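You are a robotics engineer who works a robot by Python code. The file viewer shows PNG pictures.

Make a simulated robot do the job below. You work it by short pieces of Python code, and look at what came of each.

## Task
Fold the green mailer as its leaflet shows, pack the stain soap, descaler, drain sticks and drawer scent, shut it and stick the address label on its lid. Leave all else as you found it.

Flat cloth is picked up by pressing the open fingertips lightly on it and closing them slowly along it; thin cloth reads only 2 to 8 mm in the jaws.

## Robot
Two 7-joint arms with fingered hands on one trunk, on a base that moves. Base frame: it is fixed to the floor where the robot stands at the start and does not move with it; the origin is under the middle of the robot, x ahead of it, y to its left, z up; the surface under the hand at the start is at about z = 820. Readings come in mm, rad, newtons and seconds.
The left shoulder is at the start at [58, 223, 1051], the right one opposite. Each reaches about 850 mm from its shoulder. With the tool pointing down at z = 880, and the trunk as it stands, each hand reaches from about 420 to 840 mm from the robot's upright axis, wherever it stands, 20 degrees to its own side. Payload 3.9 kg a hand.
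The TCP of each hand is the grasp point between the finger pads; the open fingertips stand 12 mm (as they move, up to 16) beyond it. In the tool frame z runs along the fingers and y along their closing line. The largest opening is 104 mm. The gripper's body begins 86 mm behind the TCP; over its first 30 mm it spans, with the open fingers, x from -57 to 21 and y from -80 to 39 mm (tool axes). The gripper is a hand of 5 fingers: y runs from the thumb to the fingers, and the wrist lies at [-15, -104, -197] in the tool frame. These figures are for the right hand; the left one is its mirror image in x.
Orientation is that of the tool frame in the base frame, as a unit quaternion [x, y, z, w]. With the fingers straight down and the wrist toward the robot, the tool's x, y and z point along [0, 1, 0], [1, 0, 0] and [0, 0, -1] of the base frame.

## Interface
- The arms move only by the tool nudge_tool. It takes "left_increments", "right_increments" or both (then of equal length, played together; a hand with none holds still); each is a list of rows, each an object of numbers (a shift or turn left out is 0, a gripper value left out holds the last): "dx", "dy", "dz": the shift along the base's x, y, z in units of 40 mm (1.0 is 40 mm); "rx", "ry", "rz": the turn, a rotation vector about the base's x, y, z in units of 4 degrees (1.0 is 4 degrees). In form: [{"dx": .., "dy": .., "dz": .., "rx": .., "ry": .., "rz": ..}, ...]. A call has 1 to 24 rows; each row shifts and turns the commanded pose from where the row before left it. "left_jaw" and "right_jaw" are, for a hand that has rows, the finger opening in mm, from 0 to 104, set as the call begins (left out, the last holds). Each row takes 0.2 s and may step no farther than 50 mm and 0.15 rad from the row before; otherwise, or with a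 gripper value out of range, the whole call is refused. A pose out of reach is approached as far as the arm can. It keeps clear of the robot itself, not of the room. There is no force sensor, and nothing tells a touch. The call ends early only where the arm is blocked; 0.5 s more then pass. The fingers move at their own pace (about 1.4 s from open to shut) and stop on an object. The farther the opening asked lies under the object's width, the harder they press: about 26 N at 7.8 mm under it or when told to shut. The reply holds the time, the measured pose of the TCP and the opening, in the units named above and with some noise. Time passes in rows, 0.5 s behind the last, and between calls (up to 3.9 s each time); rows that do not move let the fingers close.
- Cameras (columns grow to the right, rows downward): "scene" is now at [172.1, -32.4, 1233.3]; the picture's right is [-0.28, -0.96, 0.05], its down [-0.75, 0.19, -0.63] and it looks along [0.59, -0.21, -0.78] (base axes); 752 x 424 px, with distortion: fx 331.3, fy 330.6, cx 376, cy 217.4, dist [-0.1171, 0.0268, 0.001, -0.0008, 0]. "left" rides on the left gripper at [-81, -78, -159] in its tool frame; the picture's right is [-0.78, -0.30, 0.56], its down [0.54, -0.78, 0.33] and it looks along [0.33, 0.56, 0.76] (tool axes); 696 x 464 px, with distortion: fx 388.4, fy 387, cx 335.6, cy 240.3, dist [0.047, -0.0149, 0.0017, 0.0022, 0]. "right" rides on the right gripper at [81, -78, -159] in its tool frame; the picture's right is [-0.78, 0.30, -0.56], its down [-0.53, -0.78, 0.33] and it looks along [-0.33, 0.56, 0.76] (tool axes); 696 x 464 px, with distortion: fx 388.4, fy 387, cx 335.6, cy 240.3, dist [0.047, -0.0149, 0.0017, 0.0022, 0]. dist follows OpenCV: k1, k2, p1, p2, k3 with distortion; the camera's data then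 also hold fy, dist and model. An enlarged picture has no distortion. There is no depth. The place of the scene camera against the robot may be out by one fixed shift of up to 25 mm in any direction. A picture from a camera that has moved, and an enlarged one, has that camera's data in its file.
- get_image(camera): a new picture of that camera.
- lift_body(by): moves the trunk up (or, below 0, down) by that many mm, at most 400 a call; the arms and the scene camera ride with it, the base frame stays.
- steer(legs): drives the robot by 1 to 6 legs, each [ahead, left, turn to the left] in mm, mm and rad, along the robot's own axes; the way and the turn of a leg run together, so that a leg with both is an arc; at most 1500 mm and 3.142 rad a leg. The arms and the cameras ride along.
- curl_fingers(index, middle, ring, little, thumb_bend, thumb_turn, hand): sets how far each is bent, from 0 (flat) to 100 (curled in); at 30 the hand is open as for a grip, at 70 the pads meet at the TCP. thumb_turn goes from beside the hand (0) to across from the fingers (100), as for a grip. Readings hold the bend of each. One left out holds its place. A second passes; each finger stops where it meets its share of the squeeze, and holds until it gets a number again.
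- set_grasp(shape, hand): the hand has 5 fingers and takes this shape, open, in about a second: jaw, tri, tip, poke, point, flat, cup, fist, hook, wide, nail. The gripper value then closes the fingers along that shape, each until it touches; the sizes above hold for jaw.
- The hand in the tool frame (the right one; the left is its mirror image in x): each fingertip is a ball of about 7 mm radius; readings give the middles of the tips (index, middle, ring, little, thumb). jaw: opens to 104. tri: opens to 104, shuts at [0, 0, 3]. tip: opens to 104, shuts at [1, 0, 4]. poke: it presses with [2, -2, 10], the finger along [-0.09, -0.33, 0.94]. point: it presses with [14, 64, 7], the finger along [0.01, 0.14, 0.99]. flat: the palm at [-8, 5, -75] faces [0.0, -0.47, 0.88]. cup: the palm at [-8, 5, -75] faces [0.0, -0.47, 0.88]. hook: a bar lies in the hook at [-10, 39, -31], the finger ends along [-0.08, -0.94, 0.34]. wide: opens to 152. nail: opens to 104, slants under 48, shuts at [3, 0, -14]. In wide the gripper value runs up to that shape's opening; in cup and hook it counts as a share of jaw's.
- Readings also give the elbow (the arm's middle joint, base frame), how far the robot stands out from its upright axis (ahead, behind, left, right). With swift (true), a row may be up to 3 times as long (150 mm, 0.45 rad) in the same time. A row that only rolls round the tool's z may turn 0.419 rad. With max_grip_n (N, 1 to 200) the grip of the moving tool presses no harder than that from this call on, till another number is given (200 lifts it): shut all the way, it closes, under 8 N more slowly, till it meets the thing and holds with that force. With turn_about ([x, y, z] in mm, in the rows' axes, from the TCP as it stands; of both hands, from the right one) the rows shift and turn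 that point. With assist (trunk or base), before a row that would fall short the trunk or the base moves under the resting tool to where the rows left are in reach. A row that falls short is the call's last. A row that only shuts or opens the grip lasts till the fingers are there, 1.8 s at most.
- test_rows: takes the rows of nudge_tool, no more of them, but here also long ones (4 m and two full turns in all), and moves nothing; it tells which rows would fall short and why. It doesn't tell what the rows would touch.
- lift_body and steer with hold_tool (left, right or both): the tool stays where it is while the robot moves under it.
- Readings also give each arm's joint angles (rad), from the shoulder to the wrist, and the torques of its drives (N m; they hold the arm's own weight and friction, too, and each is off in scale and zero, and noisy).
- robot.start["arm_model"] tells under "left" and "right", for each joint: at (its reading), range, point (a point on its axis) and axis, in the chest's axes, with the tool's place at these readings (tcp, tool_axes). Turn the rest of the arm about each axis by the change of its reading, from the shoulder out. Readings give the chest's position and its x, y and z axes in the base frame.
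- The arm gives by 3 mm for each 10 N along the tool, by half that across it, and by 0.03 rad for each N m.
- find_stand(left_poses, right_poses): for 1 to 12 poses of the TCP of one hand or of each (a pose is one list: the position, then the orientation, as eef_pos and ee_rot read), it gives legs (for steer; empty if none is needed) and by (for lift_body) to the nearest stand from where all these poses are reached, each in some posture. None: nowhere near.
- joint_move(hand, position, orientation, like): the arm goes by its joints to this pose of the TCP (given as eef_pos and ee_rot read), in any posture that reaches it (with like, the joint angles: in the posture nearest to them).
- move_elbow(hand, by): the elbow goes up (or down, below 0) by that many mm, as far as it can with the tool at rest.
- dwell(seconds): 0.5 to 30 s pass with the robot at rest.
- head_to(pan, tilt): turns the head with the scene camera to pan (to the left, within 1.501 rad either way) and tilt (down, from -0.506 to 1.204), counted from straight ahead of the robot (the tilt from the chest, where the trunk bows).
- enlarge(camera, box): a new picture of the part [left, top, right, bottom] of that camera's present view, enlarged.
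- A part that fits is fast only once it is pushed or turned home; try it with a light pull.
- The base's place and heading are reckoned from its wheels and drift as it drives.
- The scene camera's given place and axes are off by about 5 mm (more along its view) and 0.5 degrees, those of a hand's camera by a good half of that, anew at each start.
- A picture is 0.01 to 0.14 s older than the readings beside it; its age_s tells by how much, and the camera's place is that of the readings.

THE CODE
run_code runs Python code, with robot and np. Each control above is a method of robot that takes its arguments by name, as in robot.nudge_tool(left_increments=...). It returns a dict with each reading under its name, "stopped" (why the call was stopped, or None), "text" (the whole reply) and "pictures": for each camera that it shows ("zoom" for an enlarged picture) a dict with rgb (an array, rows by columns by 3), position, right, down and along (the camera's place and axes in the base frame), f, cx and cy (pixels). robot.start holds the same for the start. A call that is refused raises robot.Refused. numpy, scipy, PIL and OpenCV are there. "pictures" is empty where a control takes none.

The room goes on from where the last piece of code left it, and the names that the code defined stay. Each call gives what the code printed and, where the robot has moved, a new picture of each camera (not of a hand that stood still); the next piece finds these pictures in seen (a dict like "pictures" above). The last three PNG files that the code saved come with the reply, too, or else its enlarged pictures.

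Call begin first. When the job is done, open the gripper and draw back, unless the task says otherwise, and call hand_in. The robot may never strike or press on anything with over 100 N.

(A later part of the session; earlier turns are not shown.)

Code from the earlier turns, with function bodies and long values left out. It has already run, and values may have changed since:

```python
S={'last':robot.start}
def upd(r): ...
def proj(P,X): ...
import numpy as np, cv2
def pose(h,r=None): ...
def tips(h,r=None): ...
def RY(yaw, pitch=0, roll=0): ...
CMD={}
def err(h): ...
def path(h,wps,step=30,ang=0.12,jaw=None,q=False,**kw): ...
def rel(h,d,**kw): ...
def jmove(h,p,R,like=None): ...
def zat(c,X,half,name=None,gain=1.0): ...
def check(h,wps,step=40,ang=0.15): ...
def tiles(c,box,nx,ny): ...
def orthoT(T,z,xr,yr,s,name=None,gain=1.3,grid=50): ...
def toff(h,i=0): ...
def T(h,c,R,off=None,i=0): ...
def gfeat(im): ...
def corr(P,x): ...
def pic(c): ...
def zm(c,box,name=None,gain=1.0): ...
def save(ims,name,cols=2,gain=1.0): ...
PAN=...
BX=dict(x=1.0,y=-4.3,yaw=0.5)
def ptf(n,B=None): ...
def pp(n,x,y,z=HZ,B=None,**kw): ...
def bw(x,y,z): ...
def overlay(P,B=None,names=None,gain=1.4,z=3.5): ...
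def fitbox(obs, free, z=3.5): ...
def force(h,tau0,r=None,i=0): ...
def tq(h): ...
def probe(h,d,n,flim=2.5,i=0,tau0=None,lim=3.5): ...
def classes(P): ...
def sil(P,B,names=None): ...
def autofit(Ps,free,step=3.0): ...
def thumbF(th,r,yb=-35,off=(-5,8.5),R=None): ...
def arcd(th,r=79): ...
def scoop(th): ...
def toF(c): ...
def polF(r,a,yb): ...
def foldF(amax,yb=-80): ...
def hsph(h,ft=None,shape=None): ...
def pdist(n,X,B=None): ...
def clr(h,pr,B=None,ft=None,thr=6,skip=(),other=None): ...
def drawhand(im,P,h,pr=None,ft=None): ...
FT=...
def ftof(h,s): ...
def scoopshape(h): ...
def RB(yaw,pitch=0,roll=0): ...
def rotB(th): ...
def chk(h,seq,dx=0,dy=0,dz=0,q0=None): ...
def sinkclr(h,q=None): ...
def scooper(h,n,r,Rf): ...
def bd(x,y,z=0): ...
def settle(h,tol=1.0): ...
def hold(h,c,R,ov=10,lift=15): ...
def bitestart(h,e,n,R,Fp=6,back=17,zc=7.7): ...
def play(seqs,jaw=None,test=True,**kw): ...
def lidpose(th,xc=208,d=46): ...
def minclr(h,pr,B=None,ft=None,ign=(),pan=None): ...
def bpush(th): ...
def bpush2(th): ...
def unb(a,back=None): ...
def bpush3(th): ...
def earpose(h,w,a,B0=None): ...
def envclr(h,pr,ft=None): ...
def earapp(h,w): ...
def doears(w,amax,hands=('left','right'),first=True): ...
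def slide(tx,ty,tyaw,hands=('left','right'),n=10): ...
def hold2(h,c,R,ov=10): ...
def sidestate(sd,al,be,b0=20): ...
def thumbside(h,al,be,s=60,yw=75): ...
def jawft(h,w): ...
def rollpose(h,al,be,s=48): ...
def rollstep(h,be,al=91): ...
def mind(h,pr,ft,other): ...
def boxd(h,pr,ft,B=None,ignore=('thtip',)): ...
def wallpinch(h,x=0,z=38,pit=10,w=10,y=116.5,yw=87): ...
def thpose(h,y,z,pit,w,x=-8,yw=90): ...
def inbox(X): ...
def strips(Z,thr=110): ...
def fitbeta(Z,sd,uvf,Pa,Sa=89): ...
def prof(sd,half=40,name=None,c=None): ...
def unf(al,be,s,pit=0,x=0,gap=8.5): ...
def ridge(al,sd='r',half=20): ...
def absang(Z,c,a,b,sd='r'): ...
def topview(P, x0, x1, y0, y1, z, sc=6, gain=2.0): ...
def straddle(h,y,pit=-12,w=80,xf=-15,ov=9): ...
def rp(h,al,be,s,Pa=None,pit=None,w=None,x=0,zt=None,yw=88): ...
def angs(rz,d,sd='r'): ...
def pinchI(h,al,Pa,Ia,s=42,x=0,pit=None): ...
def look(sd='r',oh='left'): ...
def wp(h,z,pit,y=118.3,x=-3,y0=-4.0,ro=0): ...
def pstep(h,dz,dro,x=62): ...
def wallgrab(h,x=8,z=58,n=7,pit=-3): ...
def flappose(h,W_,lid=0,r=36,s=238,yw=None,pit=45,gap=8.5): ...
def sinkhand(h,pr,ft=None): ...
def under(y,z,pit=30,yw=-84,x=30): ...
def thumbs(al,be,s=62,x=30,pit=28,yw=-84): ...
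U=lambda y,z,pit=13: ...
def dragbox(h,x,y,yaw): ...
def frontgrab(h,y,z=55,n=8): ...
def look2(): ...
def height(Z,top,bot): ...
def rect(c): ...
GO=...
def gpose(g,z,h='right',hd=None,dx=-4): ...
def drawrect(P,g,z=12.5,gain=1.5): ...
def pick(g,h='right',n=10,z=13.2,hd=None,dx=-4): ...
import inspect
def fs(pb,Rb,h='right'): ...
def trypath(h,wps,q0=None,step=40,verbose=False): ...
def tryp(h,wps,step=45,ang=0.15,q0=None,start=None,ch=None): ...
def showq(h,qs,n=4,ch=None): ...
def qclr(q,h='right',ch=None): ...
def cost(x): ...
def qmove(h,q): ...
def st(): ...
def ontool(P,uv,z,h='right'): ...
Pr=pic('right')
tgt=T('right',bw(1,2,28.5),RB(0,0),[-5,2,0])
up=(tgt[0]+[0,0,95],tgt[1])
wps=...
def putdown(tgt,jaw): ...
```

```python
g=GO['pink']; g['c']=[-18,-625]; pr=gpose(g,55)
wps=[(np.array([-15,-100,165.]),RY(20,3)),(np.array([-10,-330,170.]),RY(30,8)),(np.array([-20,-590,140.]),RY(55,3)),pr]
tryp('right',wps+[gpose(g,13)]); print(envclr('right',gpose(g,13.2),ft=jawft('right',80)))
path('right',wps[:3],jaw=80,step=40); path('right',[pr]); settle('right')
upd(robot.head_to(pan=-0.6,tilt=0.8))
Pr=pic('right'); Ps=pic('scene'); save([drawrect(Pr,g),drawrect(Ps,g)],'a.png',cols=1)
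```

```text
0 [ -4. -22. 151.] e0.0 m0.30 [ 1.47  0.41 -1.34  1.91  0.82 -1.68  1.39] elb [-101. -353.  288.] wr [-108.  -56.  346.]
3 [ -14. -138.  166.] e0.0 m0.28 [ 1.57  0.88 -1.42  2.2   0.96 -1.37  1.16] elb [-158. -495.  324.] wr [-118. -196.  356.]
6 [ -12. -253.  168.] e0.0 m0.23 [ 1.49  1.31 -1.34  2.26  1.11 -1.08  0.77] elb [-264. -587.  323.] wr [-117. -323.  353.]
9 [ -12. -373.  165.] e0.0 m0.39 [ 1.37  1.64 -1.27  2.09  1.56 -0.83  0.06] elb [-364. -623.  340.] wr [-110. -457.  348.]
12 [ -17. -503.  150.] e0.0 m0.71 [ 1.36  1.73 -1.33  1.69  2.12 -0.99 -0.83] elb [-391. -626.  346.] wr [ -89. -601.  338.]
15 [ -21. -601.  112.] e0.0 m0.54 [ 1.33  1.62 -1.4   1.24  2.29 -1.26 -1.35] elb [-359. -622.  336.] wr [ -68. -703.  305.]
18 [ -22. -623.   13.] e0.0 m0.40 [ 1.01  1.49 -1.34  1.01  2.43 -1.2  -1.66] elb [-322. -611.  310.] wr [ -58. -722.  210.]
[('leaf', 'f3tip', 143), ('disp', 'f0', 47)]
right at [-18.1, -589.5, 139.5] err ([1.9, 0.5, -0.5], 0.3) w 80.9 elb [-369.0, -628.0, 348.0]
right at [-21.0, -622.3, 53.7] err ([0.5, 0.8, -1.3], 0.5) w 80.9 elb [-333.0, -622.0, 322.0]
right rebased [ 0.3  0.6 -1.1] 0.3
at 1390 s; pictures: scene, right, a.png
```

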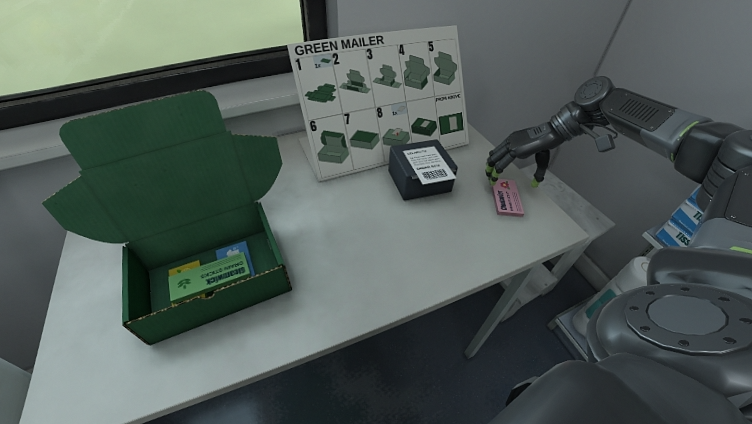

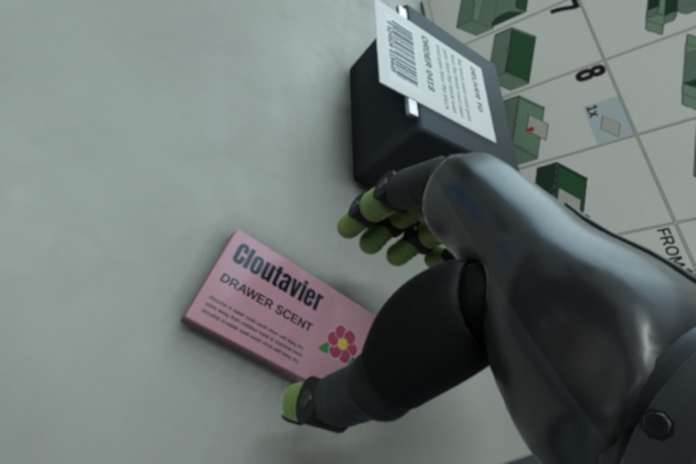

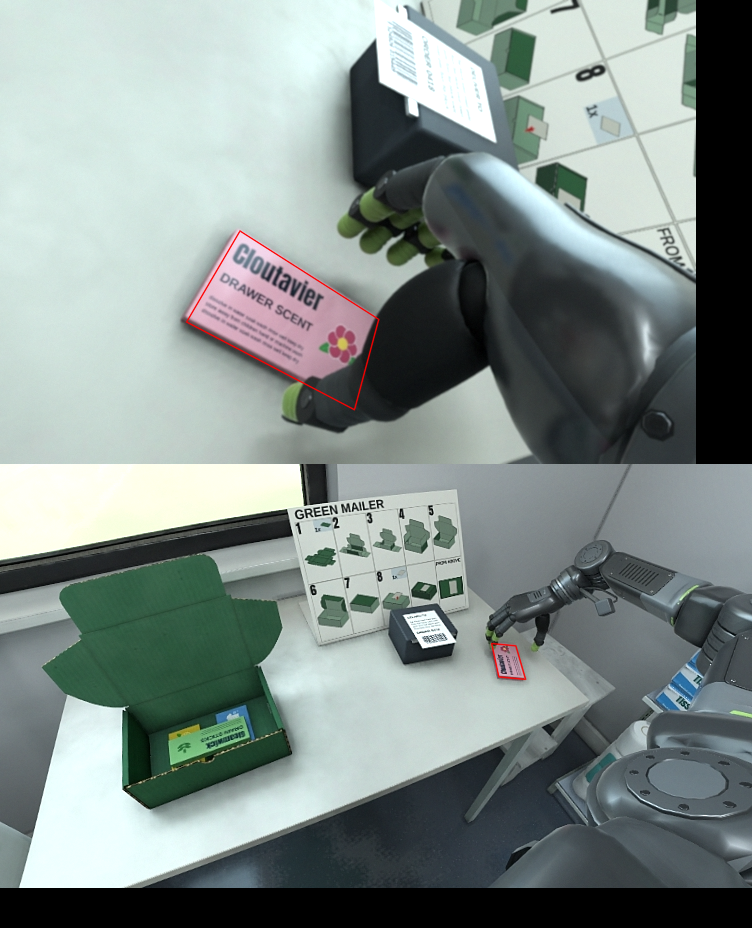

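```python
PL1=zm('right',[330,0,570,160],'b.png',gain=1.2); PL2=zm('scene',[380,130,480,205],'c.png',gain=1.2); PL3=zm('scene',[375,88,475,150],'d.png',gain=1.5)
g['c']=[-19.5,-624]
pick(g); print(S['last']['right_fingertips'])
Pr=pic('right')
tgt=T('right',bw(1,4,40.5),RB(0,0),[-4,1,0]); up=(tgt[0]+[0,0,85],tgt[1]); print(clr('right',tgt,ft=jawft('right',70),thr=20))
wps=[(np.array([-20,-600,150.]),RY(55,0)),(np.array([-10,-330,170.]),RY(25,8)),(np.array([-15,-100,160.]),RY(20,3)),(up[0]+[-5,0,20],up[1]),up]
if S['last']['right_grip_width']>45:
    path('right',wps,step=35); settle('right'); upd(robot.head_to(pan=0,tilt=0.85))
```

```text
F [ 0.7  1.3 -0.4] [ 8.9  8.8 13.2 27.8  9. ]
right at [-21.8, -622.8, 12.4] err ([1.2, -0.7, -0.8], 0.3) w 51.6 elb [-327.0, -614.0, 307.0]
[[6.3, 32.8, 3.7], [-11.7, 33.2, 4.2], [-27.5, 32.5, -1.0], [-42.8, 28.4, -11.9], [0.7, -34.9, 2.2]]
right at [-22.9, -624.1, 65.5] err ([0.1, -2.0, 0.3], 0.3) w 50.9 elb [-339.0, -624.0, 326.0]
[[5.6, 32.6, 4.4], [-11.4, 31.9, 4.1], [-26.7, 32.7, 0.1], [-42.8, 28.4, -11.9], [-0.3, -35.8, 2.4]]
F:thip+7,th+14 B:f1+10,f0+17,f2+17 lid:f1+11,f0+17,f2+17
right at [0.7, 17.3, 124.9] err ([-1.2, -0.3, -0.6], 0.5) w 50.2 elb [-104.0, -304.0, 254.0]
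right rebased [-1.1 -0.2 -0.6] 0.5
at 1405 s; pictures: scene, right, b.png, c.png, d.png
```

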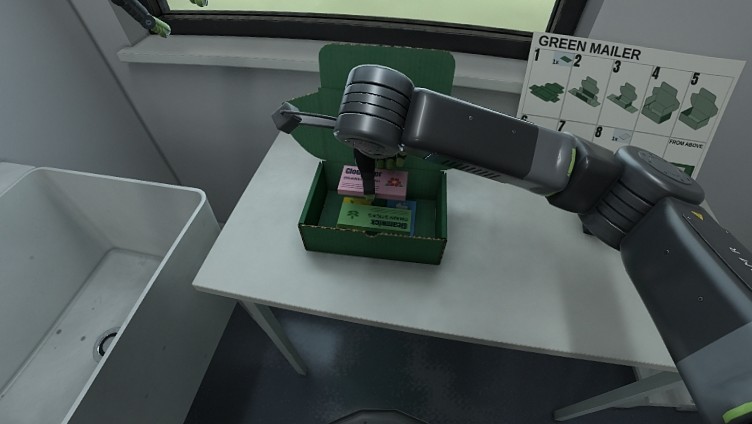

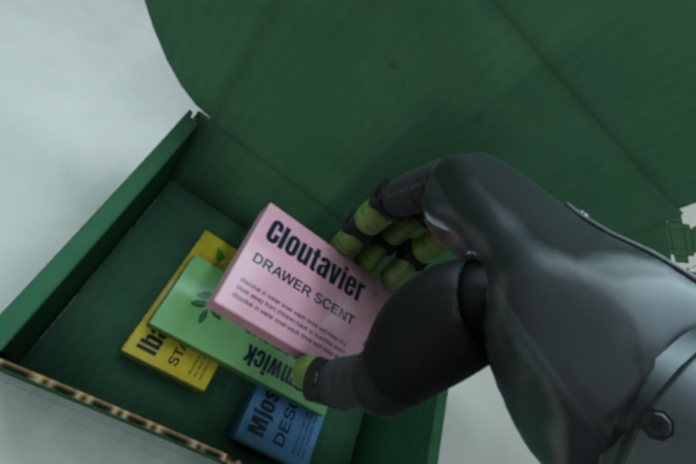

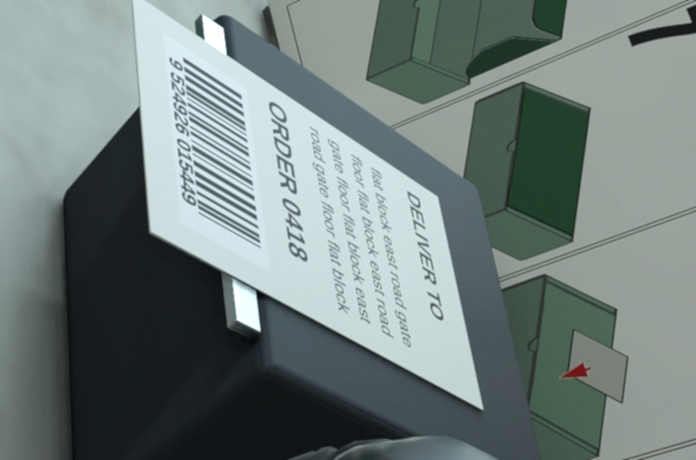

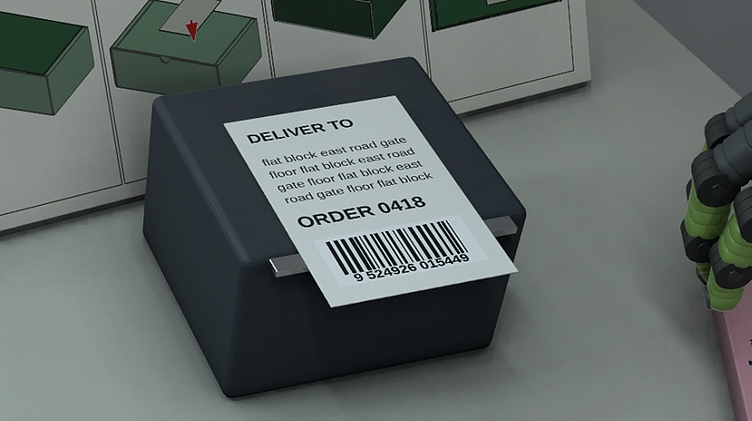

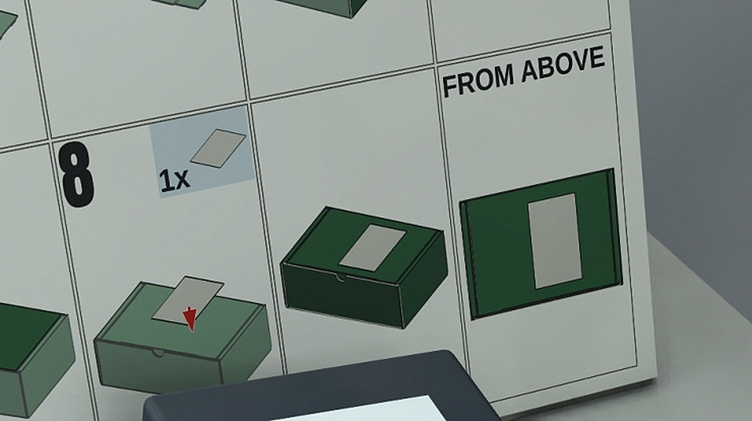

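```python
tgt=T('right',bw(2,4,41),RB(0,0),[-4,1,0])
putdown(tgt,66)
path('right',[(np.array([-40,-110,175.]),RY(25,5)),(np.array([-60,-240,190.]),RY(35,12))])
```

```text
right rebased [-0.6  1.4  1. ] 0.5
right at [6.0, 16.1, 41.7] err ([3.0, -1.6, 0.7], 0.5) w 50.8 elb [-116.0, -311.0, 216.0]
[-0.5 -1.1  2.5]
right at [6.0, 17.0, 40.7] err ([3.1, -0.7, -0.3], 0.5) w 66.2 elb [-114.0, -312.0, 220.0]
right at [5.2, 16.5, 155.7] err ([2.2, -1.2, -0.3], 0.5) w 66.2 elb [-101.0, -300.0, 272.0]
right at [-57.9, -241.7, 191.3] err ([2.1, -1.7, 1.3], 0.3) w 66.2 elb [-299.0, -605.0, 316.0]
at 1416 s; pictures: scene, right
```

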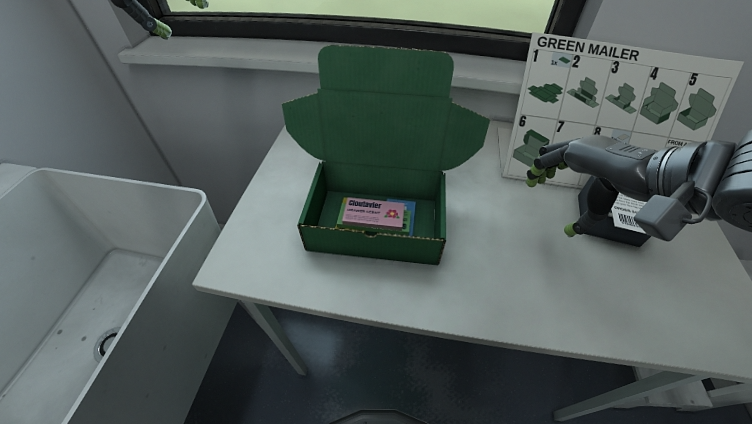

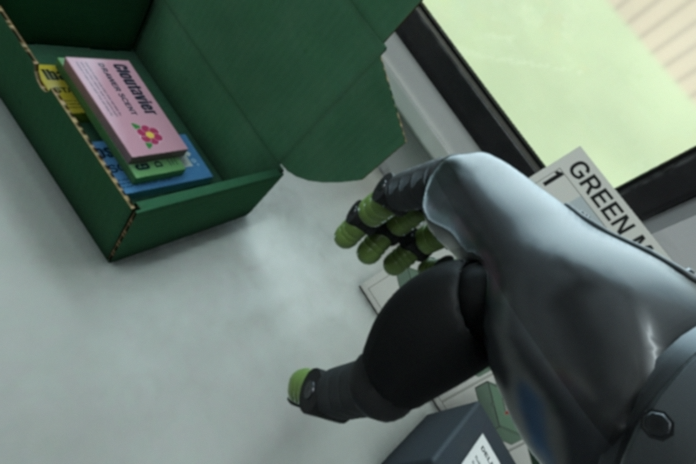

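```python
Ps=pic('scene'); print(list(PAN.keys()))
for n in PAN:
    if n in('lid','Wl','Wr','T','tuck','B','F') or n[0] in 'Tt': print(n,PAN[n])
print(FT.keys(), {k:np.round(v).tolist() for k,v in FT.items()})
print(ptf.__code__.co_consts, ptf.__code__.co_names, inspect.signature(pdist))
autofit([Ps],['x','y','yaw','lid']); print(BX)
save([overlay(Ps)],'a.png',cols=1)
print(S['last']['chest position'])
```

```text
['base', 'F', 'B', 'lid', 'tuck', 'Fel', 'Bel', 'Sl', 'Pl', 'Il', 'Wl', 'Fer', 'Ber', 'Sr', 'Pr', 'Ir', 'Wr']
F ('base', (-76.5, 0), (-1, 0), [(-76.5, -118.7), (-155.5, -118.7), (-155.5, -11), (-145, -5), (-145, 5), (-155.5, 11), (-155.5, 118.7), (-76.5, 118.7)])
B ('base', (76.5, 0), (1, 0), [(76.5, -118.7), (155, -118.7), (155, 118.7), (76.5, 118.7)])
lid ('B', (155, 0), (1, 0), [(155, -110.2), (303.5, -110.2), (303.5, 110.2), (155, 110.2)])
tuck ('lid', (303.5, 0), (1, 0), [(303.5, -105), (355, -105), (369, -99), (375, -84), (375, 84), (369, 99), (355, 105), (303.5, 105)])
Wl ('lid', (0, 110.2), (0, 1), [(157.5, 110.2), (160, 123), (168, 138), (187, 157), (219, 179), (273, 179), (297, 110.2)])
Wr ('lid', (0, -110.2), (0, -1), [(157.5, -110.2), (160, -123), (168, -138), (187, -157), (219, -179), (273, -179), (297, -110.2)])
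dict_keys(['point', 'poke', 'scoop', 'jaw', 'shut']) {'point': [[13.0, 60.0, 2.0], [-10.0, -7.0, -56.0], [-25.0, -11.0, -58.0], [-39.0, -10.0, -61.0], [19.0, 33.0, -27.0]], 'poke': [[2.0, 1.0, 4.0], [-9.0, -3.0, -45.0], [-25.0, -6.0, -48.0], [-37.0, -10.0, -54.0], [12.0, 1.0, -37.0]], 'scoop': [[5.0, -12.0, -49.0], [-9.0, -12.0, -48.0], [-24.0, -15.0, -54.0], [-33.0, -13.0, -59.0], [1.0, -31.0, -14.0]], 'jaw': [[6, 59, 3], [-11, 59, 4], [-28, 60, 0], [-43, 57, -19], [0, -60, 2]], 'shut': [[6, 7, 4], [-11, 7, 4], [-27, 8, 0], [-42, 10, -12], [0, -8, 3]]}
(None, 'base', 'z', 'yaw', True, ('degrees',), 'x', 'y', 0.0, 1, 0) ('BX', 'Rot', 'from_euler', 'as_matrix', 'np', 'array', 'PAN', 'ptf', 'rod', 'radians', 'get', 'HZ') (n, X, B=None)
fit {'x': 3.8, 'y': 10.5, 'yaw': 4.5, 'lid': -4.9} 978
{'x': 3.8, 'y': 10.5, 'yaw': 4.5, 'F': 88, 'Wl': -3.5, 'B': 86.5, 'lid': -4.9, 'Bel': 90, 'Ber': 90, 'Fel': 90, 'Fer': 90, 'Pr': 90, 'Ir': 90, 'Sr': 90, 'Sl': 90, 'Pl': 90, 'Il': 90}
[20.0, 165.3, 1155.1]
at 1416 s; pictures: a.png
```

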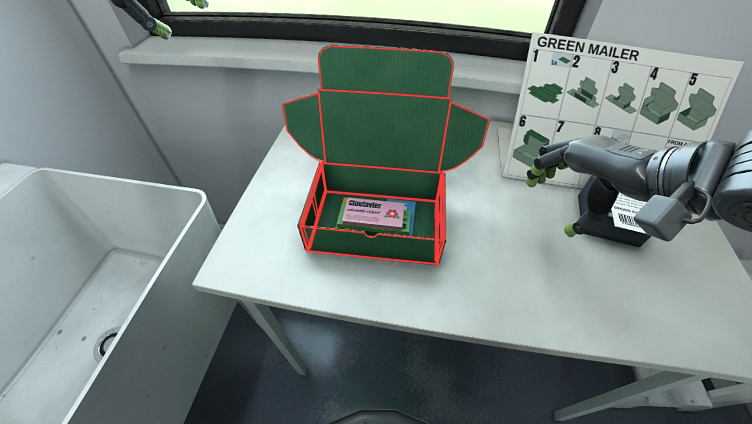

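```python
BX['Wl']=-3; BX['Wr']=0; BX['tuck']=0
def tuckpose(Tk,lid,pit,r=55,y=0,yw=0):
    B=dict(BX,lid=lid,tuck=Tk); c=pp('tuck',303.5+r,y,2,B)
    return T('right',c,RB(yw,pit),[0,0,3]),B
seqT=[(0,-5,0),(4,1,18),(15,2,25),(30,2,33),(45,2,42),(60,2,51),(75,2,60),(90,2,68),(100,2,73)]
ws=[]
for a in seqT:
    pr,B=tuckpose(*a); ws.append(pr); print(a,pr[0].round(),clr('right',pr,B,ft=jawft('right',3),thr=12,other=pose('left')))
p0=ws[0]; upT=(p0[0]+[5,0,50],p0[1])
tryp('right',[(np.array([-20,-120,300.]),RY(20,10)),(upT[0]+[-40,0,20],upT[1]),upT]+ws)
print(pose('left')[0])
```

```text
(0, -5, 0) [115.  19. 285.] tuck:thtip-0,f0tip+0,f1tip+0
(4, 1, 18) [ 89.  17. 287.] tuck:f3tip-2,thtip-0,f2tip-0
(15, 2, 25) [ 75.  16. 285.] tuck:f3tip-0,thtip-0,f0tip+0
(30, 2, 33) [ 61.  15. 280.] tuck:thtip-0,f0tip+0,f1tip+0
(45, 2, 42) [ 49.  14. 271.] tuck:f1tip-0,f0tip-0,thtip-0
(60, 2, 51) [ 40.  13. 259.] tuck:f1tip-0,f0tip-0,thtip-0
(75, 2, 60) [ 34.  13. 246.] tuck:f1tip-0,f0tip-0,thtip-0
(90, 2, 68) [ 31.  13. 231.] tuck:f1tip-1,f0tip-1,thtip-1
(100, 2, 73) [ 32.  13. 222.] tuck:f1tip-1,f0tip-1,thtip-1
0 [ -50. -210.  218.] e0.0 m0.08 [ 1.29  1.22 -0.96  2.4   1.11 -1.25  0.82] elb [-244. -575.  303.] wr [-163. -297.  390.]
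3 [ -20. -120.  300.] e0.0 m0.34 [ 1.8   0.78 -1.25  2.15  1.15 -1.57  1.16] elb [-146. -469.  383.] wr [-144. -181.  476.]
6 [ 55. -16. 341.] e0.0 m0.45 [ 2.05  0.33 -1.52  1.49  1.31 -1.53  1.2 ] elb [-124. -334.  464.] wr [-55. -48. 533.]
9 [117.  19. 310.] e0.0 m0.51 [ 1.97  0.14 -1.58  1.11  1.29 -1.45  1.08] elb [-116. -270.  445.] wr [ 14.  -4. 507.]
12 [ 98.  18. 286.] e0.0 m0.55 [ 1.95  0.24 -1.62  1.47  1.04 -1.43  1.37] elb [-111. -303.  435.] wr [-44.  -8. 457.]
15 [ 61.  15. 280.] e0.0 m0.39 [ 1.92  0.28 -1.71  1.85  0.61 -1.59  1.72] elb [-108. -315.  423.] wr [-132.  -15.  388.]
18 [ 44.  14. 265.] e0.0 m0.21 [ 1.78  0.26 -1.75  1.97  0.24 -1.77  1.79] elb [ -98. -308.  379.] wr [-169.  -18.  325.]
21 [ 34.  13. 246.] e0.0 m0.14 [ 1.4   0.27 -1.61  1.99 -0.37 -1.84  1.54] elb [-104. -311.  261.] wr [-188.  -20.  254.]
23 [ 32.  13. 222.] e0.0 m0.40 [ 0.98  0.26 -1.41  1.9  -0.96 -1.58  1.4 ] elb [-158. -319.  142.] wr [-186.  -20.  179.]
[  2.9  259.38 376.2 ]
at 1416 s; pictures: none, as the robot has not moved
```

```python
seqT=[(0,-5,0),(4,1,18),(15,2,24),(30,2,31),(45,2,38),(60,2,45),(75,2,52),(90,2,60),(100,2,66)]
ws=[tuckpose(*a,y=-10)[0] for a in seqT]
print([clr('right',w,tuckpose(*a)[1],ft=jawft('right',3),thr=3) for w,a in zip(ws,seqT)][-2:])
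p0=ws[0]; upT=(p0[0]+[5,0,45],p0[1])
path('right',[(np.array([-20,-120,300.]),RY(20,10)),(upT[0]+[-50,0,25],upT[1]),upT],jaw=44); settle('right')
Pr=pic('right'); save([overlay(Pr),overlay(pic('scene'))],'a.png',cols=1)
```

```text
['tuck:f1tip-2,f0tip-1,thtip-1', 'tuck:f1tip-2,f0tip-2,thtip-2']
right at [122.6, 10.5, 330.8] err ([2.0, 1.3, 1.2], 0.6) w 44.5 elb [-105.0, -266.0, 405.0]
right rebased [2.5 1.1 0.8] 0.6
at 1420 s; pictures: scene, right, a.png
```

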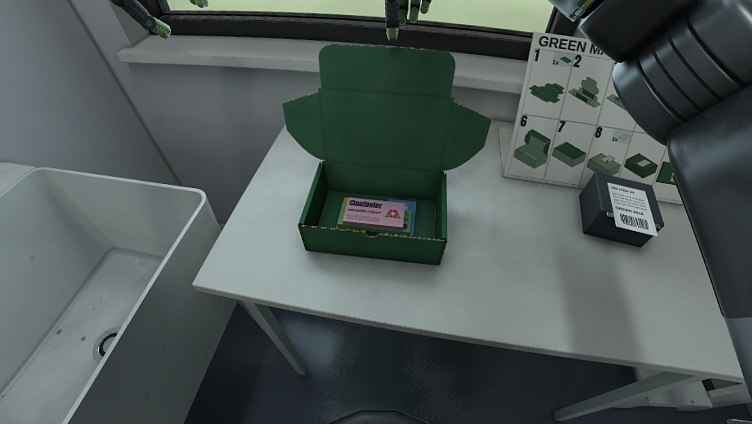

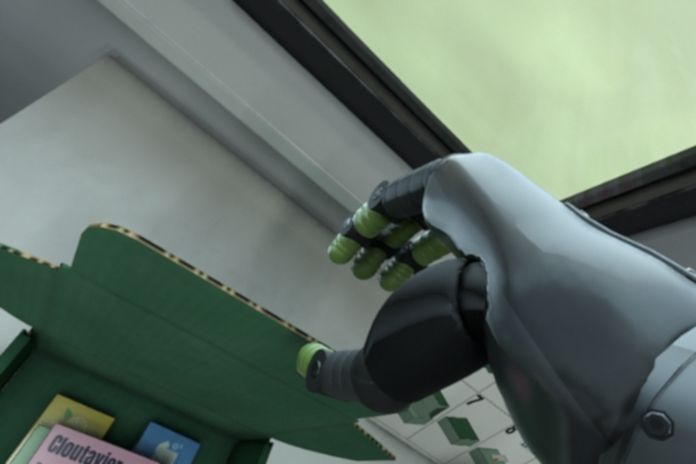

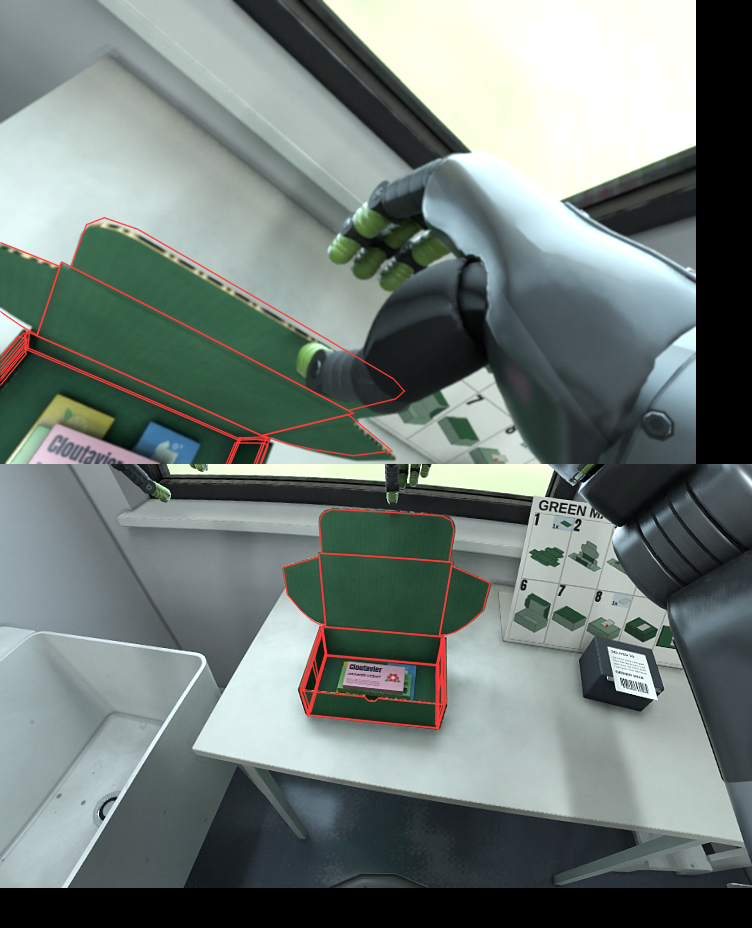

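```python
path('right',[(p0[0]+[-3,0,0],p0[1])],step=12); settle('right')
path('right',[(None,None)]*3,jaw=16,q=True); r=path('right',[(None,None)]*4,jaw=0,max_grip_n=15); print(r['right_fingertips']); t0=tq('right')
for w in ws[1:5]:
    r=path('right',[w],step=8,ang=0.07); print(force('right',t0).round(1))
Pr=pic('right'); B=tuckpose(*seqT[4])[1]; save([overlay(Pr,B),overlay(pic('left'),B)],'a.png',cols=1)
```

```text
right at [110.1, 6.4, 285.3] err ([-2.5, -2.9, 0.7], 0.5) w 44.5 elb [-98.0, -287.0, 384.0]
right rebased [-0.3 -2.5  0.1] 0.4
right at [111.6, 8.4, 284.3] err ([-1.0, -0.9, -0.3], 0.6) w 0.0 elb [-98.0, -284.0, 383.0]
[[6.0, 3.8, 4.9], [-11.3, 4.1, 4.2], [-28.3, 2.8, 0.5], [-43.6, 3.2, -12.4], [0.6, -9.8, 3.6]]
right at [88.2, 7.8, 286.3] err ([-1.5, 0.5, -0.2], 0.5) w 0.0 elb [-96.0, -316.0, 374.0]
[-2.8 -0.2  1. ]
right at [73.3, 5.4, 285.3] err ([-2.2, -0.7, 0.3], 0.4) w 0.0 elb [-97.0, -324.0, 370.0]
[-1.   1.3  2.3]
right at [58.9, 5.0, 283.4] err ([-2.9, -0.0, 3.7], 0.7) w 0.0 elb [-99.0, -325.0, 368.0]
[-4.1  1.6  6.5]
right at [47.1, 5.1, 277.6] err ([-2.9, 1.0, 6.5], 0.8) w 0.0 elb [-98.0, -327.0, 360.0]
[-4.1  3.1 11.8]
at 1430 s; pictures: scene, right, a.png
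```

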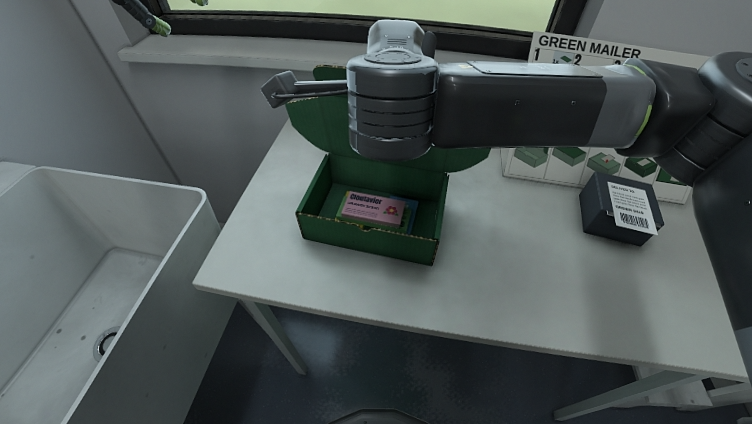

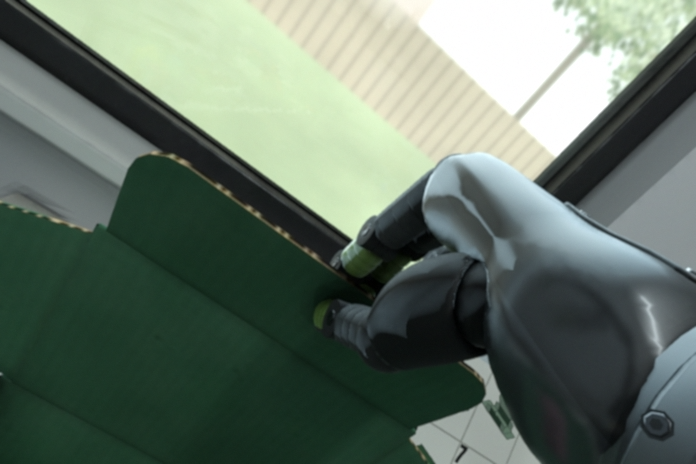

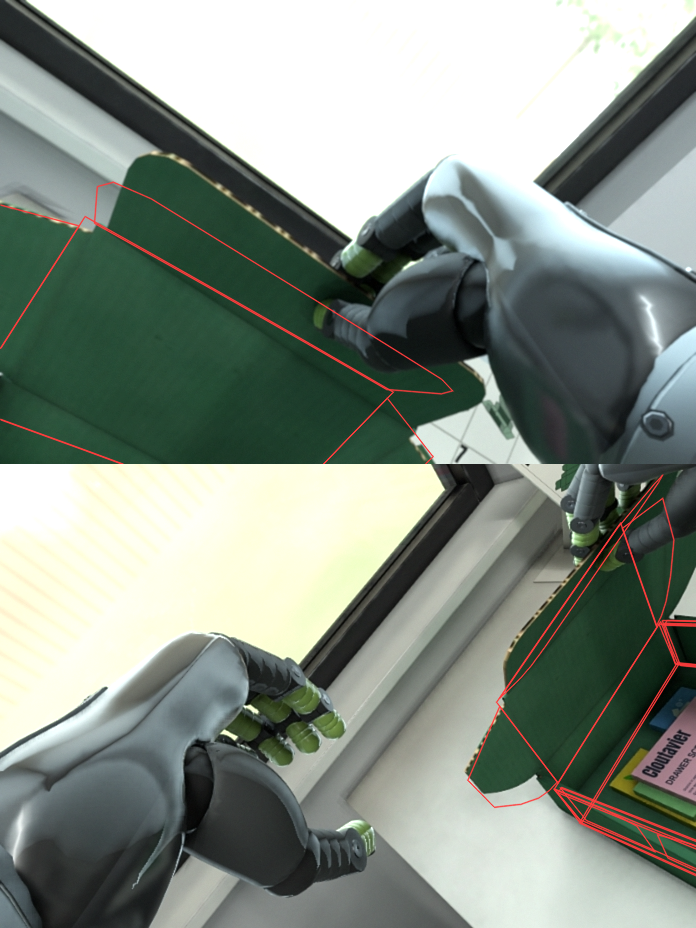

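```python
Ps=pic('scene'); Pl=pic('left'); Pr=pic('right')
def ptfit(obs,free,B0=None):
    from scipy.optimize import least_squares
    B=dict(B0 or BX)
    def f(v):
        B.update(zip(free,v)); return np.concatenate([(proj(P,pp(n,x,y,z,B))[0]-uv) for P,n,x,y,z,uv in obs])
    r=least_squares(f,[B.get(k,0) for k in free],loss='soft_l1',f_scale=2); e=f(r.x); print({k:round(B[k],1) for k in free},e.round().tolist()); return {k:(round(float(v),1)) for k,v in B.items()}
z1=zm('scene',[250,40,510,280],'b.png',gain=2.0); z2=zm('left',[440,0,696,400],'c.png',gain=2.0)
print(tips('right').round(1))
```

```text
[[ 54.7  11.6 277.9]
 [ 54.2  -5.6 276.8]
 [ 51.9 -20.7 280.1]
 [ 45.6 -37.4 288.9]
 [ 43.4   5.2 271. ]]
at 1430 s; pictures: b.png, c.png
```

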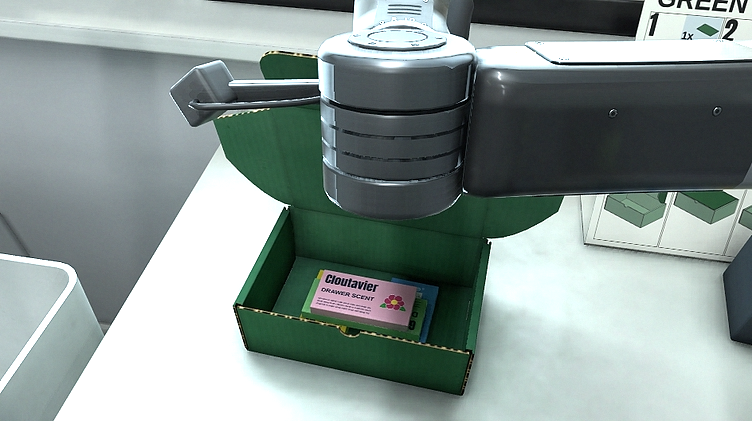

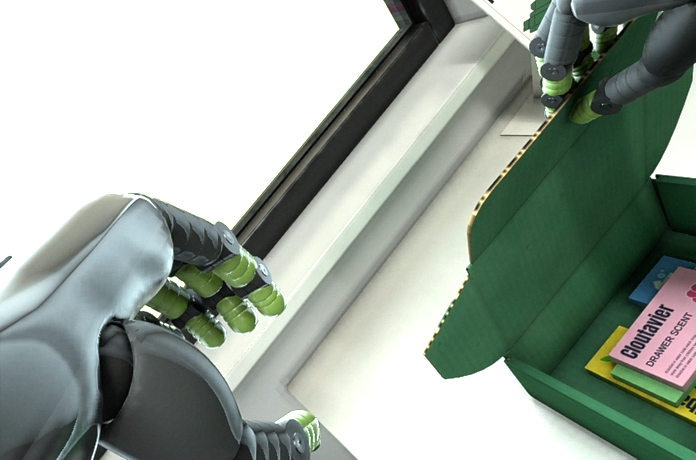

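```python
obs=[(z1,'F',-76.5,118.7,0,(247,349)),(z1,'F',-76.5,-118.7,0,(461,394)),(z1,'F',-155.5,118.7,0,(235,306)),(z1,'F',-155.5,-118.7,0,(473,350)),
(z1,'lid',155,110.2,3,(289,206)),(z1,'lid',155,-110.2,3,(486,239)),(z1,'tuck',375,84,2,(275,52)),
(z2,'lid',303.5,106,2,(469,262)),(z2,'Wl',273,179,2,(426,351)),(z2,'Wl',219,179,2,(445,378)),(z2,'lid',155,110.2,2,(505,356)),
(Pr,'lid',303.5,105,3,(105,228)),(Pr,'tuck',375,84,2,(160,153))]
B=ptfit(obs,['x','y','yaw','lid','tuck','Wl'])
save([overlay(z1,B,gain=2),overlay(z2,B,gain=2),overlay(Pr,B)],'a.png',cols=1)
```

```text
{'x': np.float64(14.7), 'y': np.float64(14.7), 'yaw': np.float64(-2.4), 'lid': np.float64(11.2), 'tuck': np.float64(18.1), 'Wl': np.float64(3.2)} [2.0, 0.0, -3.0, -1.0, 1.0, 1.0, -4.0, 3.0, 5.0, 0.0, -7.0, -2.0, 4.0, 1.0, -5.0, 2.0, -3.0, 4.0, -0.0, 2.0, 1.0, -6.0, -3.0, 0.0, 20.0, 13.0]
at 1430 s; pictures: a.png
```

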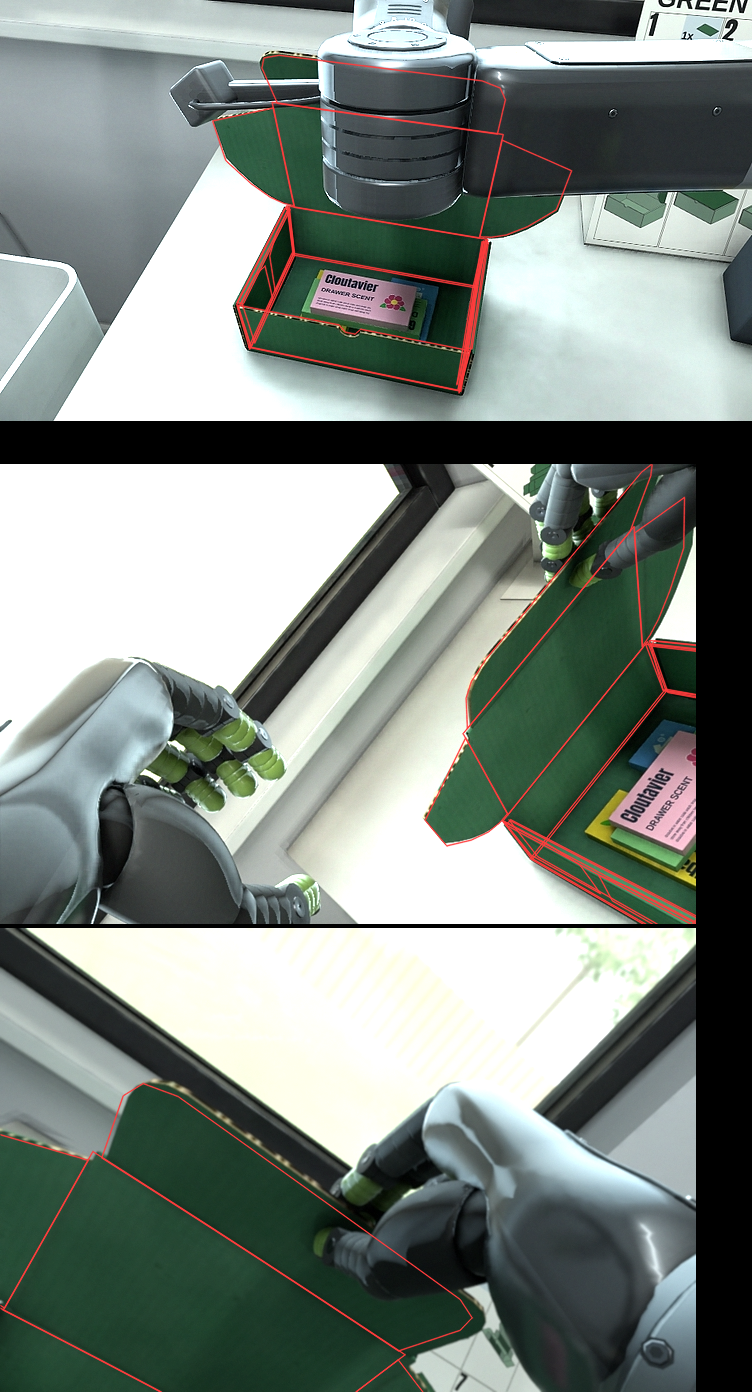

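```python
BX.update(x=14.7,y=14.7,yaw=-2.4); Bc=dict(BX,lid=11.2,tuck=17)
Rt,tt=ptf('tuck',Bc); p,R=pose('right'); gl=Rt.T@(p+R.apply([0,-3,3.5])-tt); print(gl)
def tuckpose2(Tk,lid,pit,yw=2):
    B=dict(BX,lid=lid,tuck=Tk); c=pp('tuck',gl[0],gl[1],2,B)
    return T('right',c,RB(yw,pit),[0,-3,3.5]),B
print(tuckpose2(17,11.2,38)[0][0],CMD['right'][0])
for a in [(33,8,41,5),(45,6,44,3),(58,5,48,1)]:
    w,B=tuckpose2(*a); r=path('right',[w],step=6,ang=0.05); print(force('right',t0).round(1))
z1=zm('scene',[250,40,510,280]); z2=zm('left',[440,0,696,400]); save([overlay(z1,B,gain=2),overlay(z2,B,gain=2)],'a.png',cols=1)
```

```text
[356.87  -8.25   9.19]
[ 53.63   4.82 280.6 ] [ 49.92   4.1  271.06]
right at [48.5, 5.6, 278.7] err ([-3.0, 0.7, 3.4], 0.5) w 0.0 elb [-94.0, -319.0, 360.0]
[-2.   1.7  5.4]
right at [46.4, 5.5, 275.0] err ([-3.1, 0.5, 5.6], 1.0) w 0.0 elb [-95.0, -311.0, 360.0]
[-0.9  3.  10. ]
right at [41.6, 5.1, 264.6] err ([-3.6, -0.1, 4.1], 0.5) w 0.0 elb [-94.0, -300.0, 353.0]
[0.9 3.7 7.5]
at 1432 s; pictures: scene, right, a.png
```

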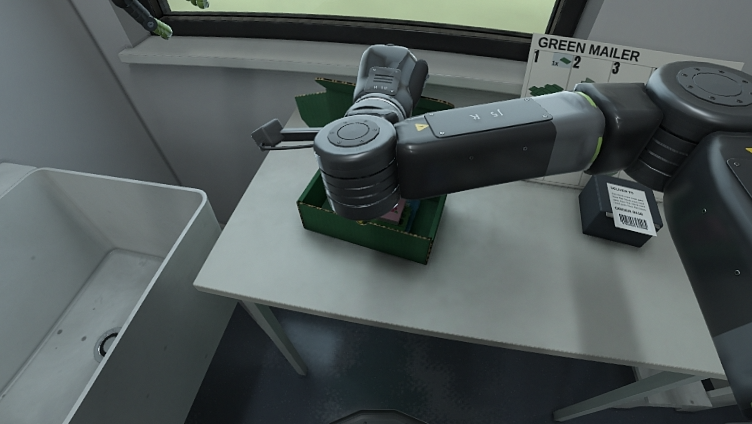

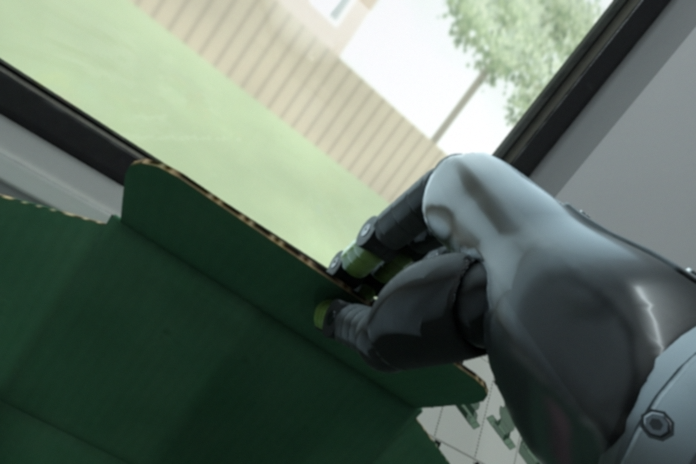

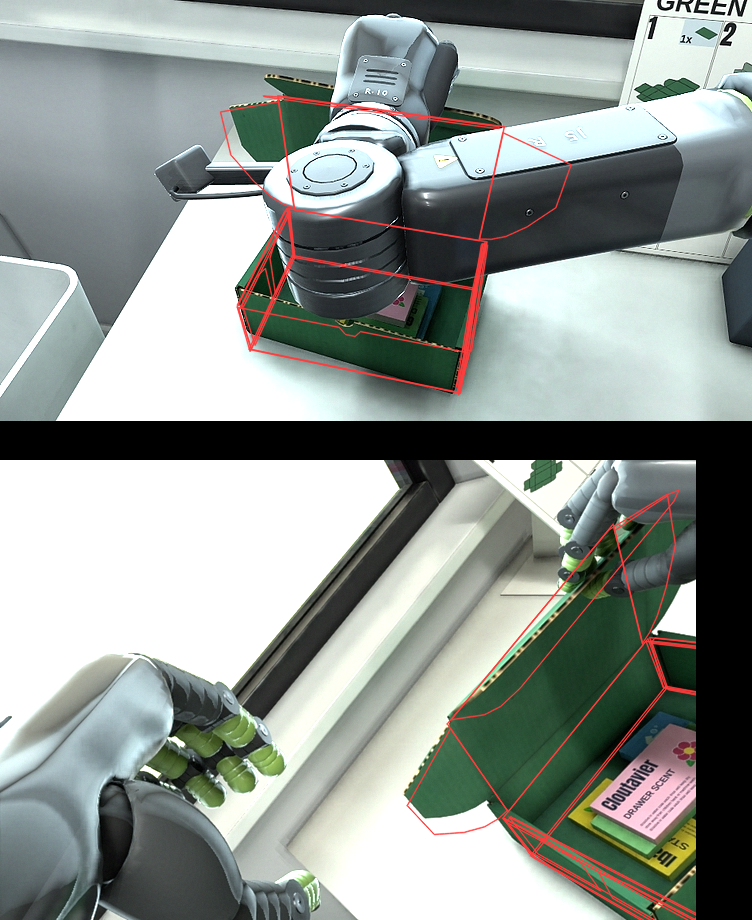

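```python
Pr=pic('right')
obs=[(z1,'F',-76.5,118.7,0,(249,332)),(z1,'F',-76.5,-118.7,0,(452,393)),(z1,'F',-155.5,118.7,0,(236,287)),(z1,'F',-155.5,-118.7,0,(463,350)),
(z1,'tuck',375,84,2,(275,76)),(z1,'Wl',273,179,2,(230,107)),
(z2,'lid',303.5,106,2,(450,257)),(z2,'Wl',273,179,2,(408,334)),(z2,'Wl',219,179,2,(428,358)),(z2,'lid',155,110.2,2,(489,342)),
(Pr,'lid',303.5,105,3,(120,219)),(Pr,'tuck',369,99,2,(138,161))]
B=ptfit(obs,['x','y','yaw','lid','tuck','Wl'],Bc)
save([overlay(z1,B,gain=2),overlay(z2,B,gain=2),overlay(Pr,B)],'a.png',cols=1)
BX.update({k:B[k] for k in('x','y','yaw','lid','tuck')})
Pw=lambda zz,x=-20:T('left',bw(x,116.3,zz),RB(-89,-3),[0,0,3])
for zz in (125,58): print(Pw(zz)[0].round(),clr('left',Pw(zz),ft=jawft('left',34),thr=12,other=pose('right')))
tryp('left',[(np.array([-10,220,250.]),RY(-70,5)),Pw(125),Pw(58)])
```

```text
{'x': np.float64(28.5), 'y': np.float64(15.7), 'yaw': np.float64(-8.0), 'lid': np.float64(12.5), 'tuck': np.float64(37.8), 'Wl': np.float64(2.1)} [2.0, 0.0, -3.0, -2.0, 1.0, 3.0, -5.0, 1.0, 5.0, 1.0, -1.0, 1.0, -1.0, -2.0, -5.0, 2.0, -3.0, 2.0, 1.0, -7.0, -4.0, 2.0, 1.0, 1.0]
[ 25. 133. 128.] 
[ 25. 133.  61.] Sl:thtip+11
0 [  2. 251. 350.] e0.0 m0.65 [ 1.52  0.92 -0.81  1.54  1.69 -1.32 -0.25] elb [-344.  426.  323.] wr [-115.  358.  509.]
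3 [ -7. 228. 275.] e0.0 m0.50 [ 1.49  0.82 -0.93  1.39  1.87 -1.47 -0.68] elb [-317.  409.  312.] wr [-58. 349. 456.]
6 [  7. 177. 189.] e0.0 m0.44 [ 1.47  0.64 -1.11  1.24  1.9  -1.54 -1.03] elb [-270.  367.  299.] wr [  8. 285. 385.]
9 [ 25. 133.  94.] e0.0 m0.46 [ 1.4   0.45 -1.24  1.06  1.85 -1.51 -1.3 ] elb [-236.  318.  272.] wr [ 51. 225. 297.]
10 [ 25. 133.  61.] e0.0 m0.50 [ 1.35  0.44 -1.24  1.04  1.83 -1.48 -1.34] elb [-238.  315.  256.] wr [ 51. 225. 263.]
at 1432 s; pictures: a.png
```

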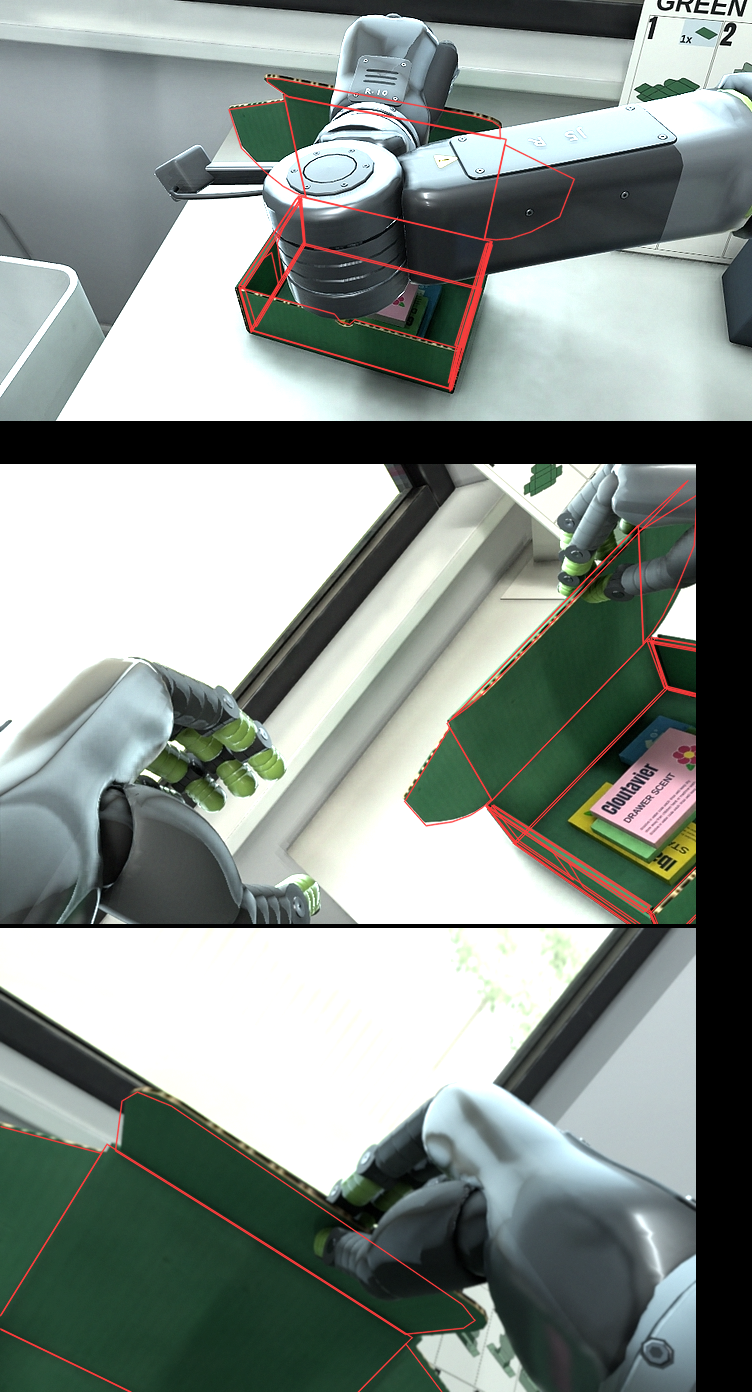

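```python
path('left',[(np.array([-10,220,250.]),RY(-70,5)),Pw(125)],jaw=34); settle('left')
Pl=pic('left'); save([overlay(Pl)],'a.png',cols=1)
```

```text
left at [22.2, 134.4, 129.8] err ([-2.6, 0.9, 1.8], 0.3) w 35.4 elb [-239.0, 308.0, 264.0]
left rebased [-2.6  0.9  1.9] 0.3
at 1437 s; pictures: scene, left, a.png
```

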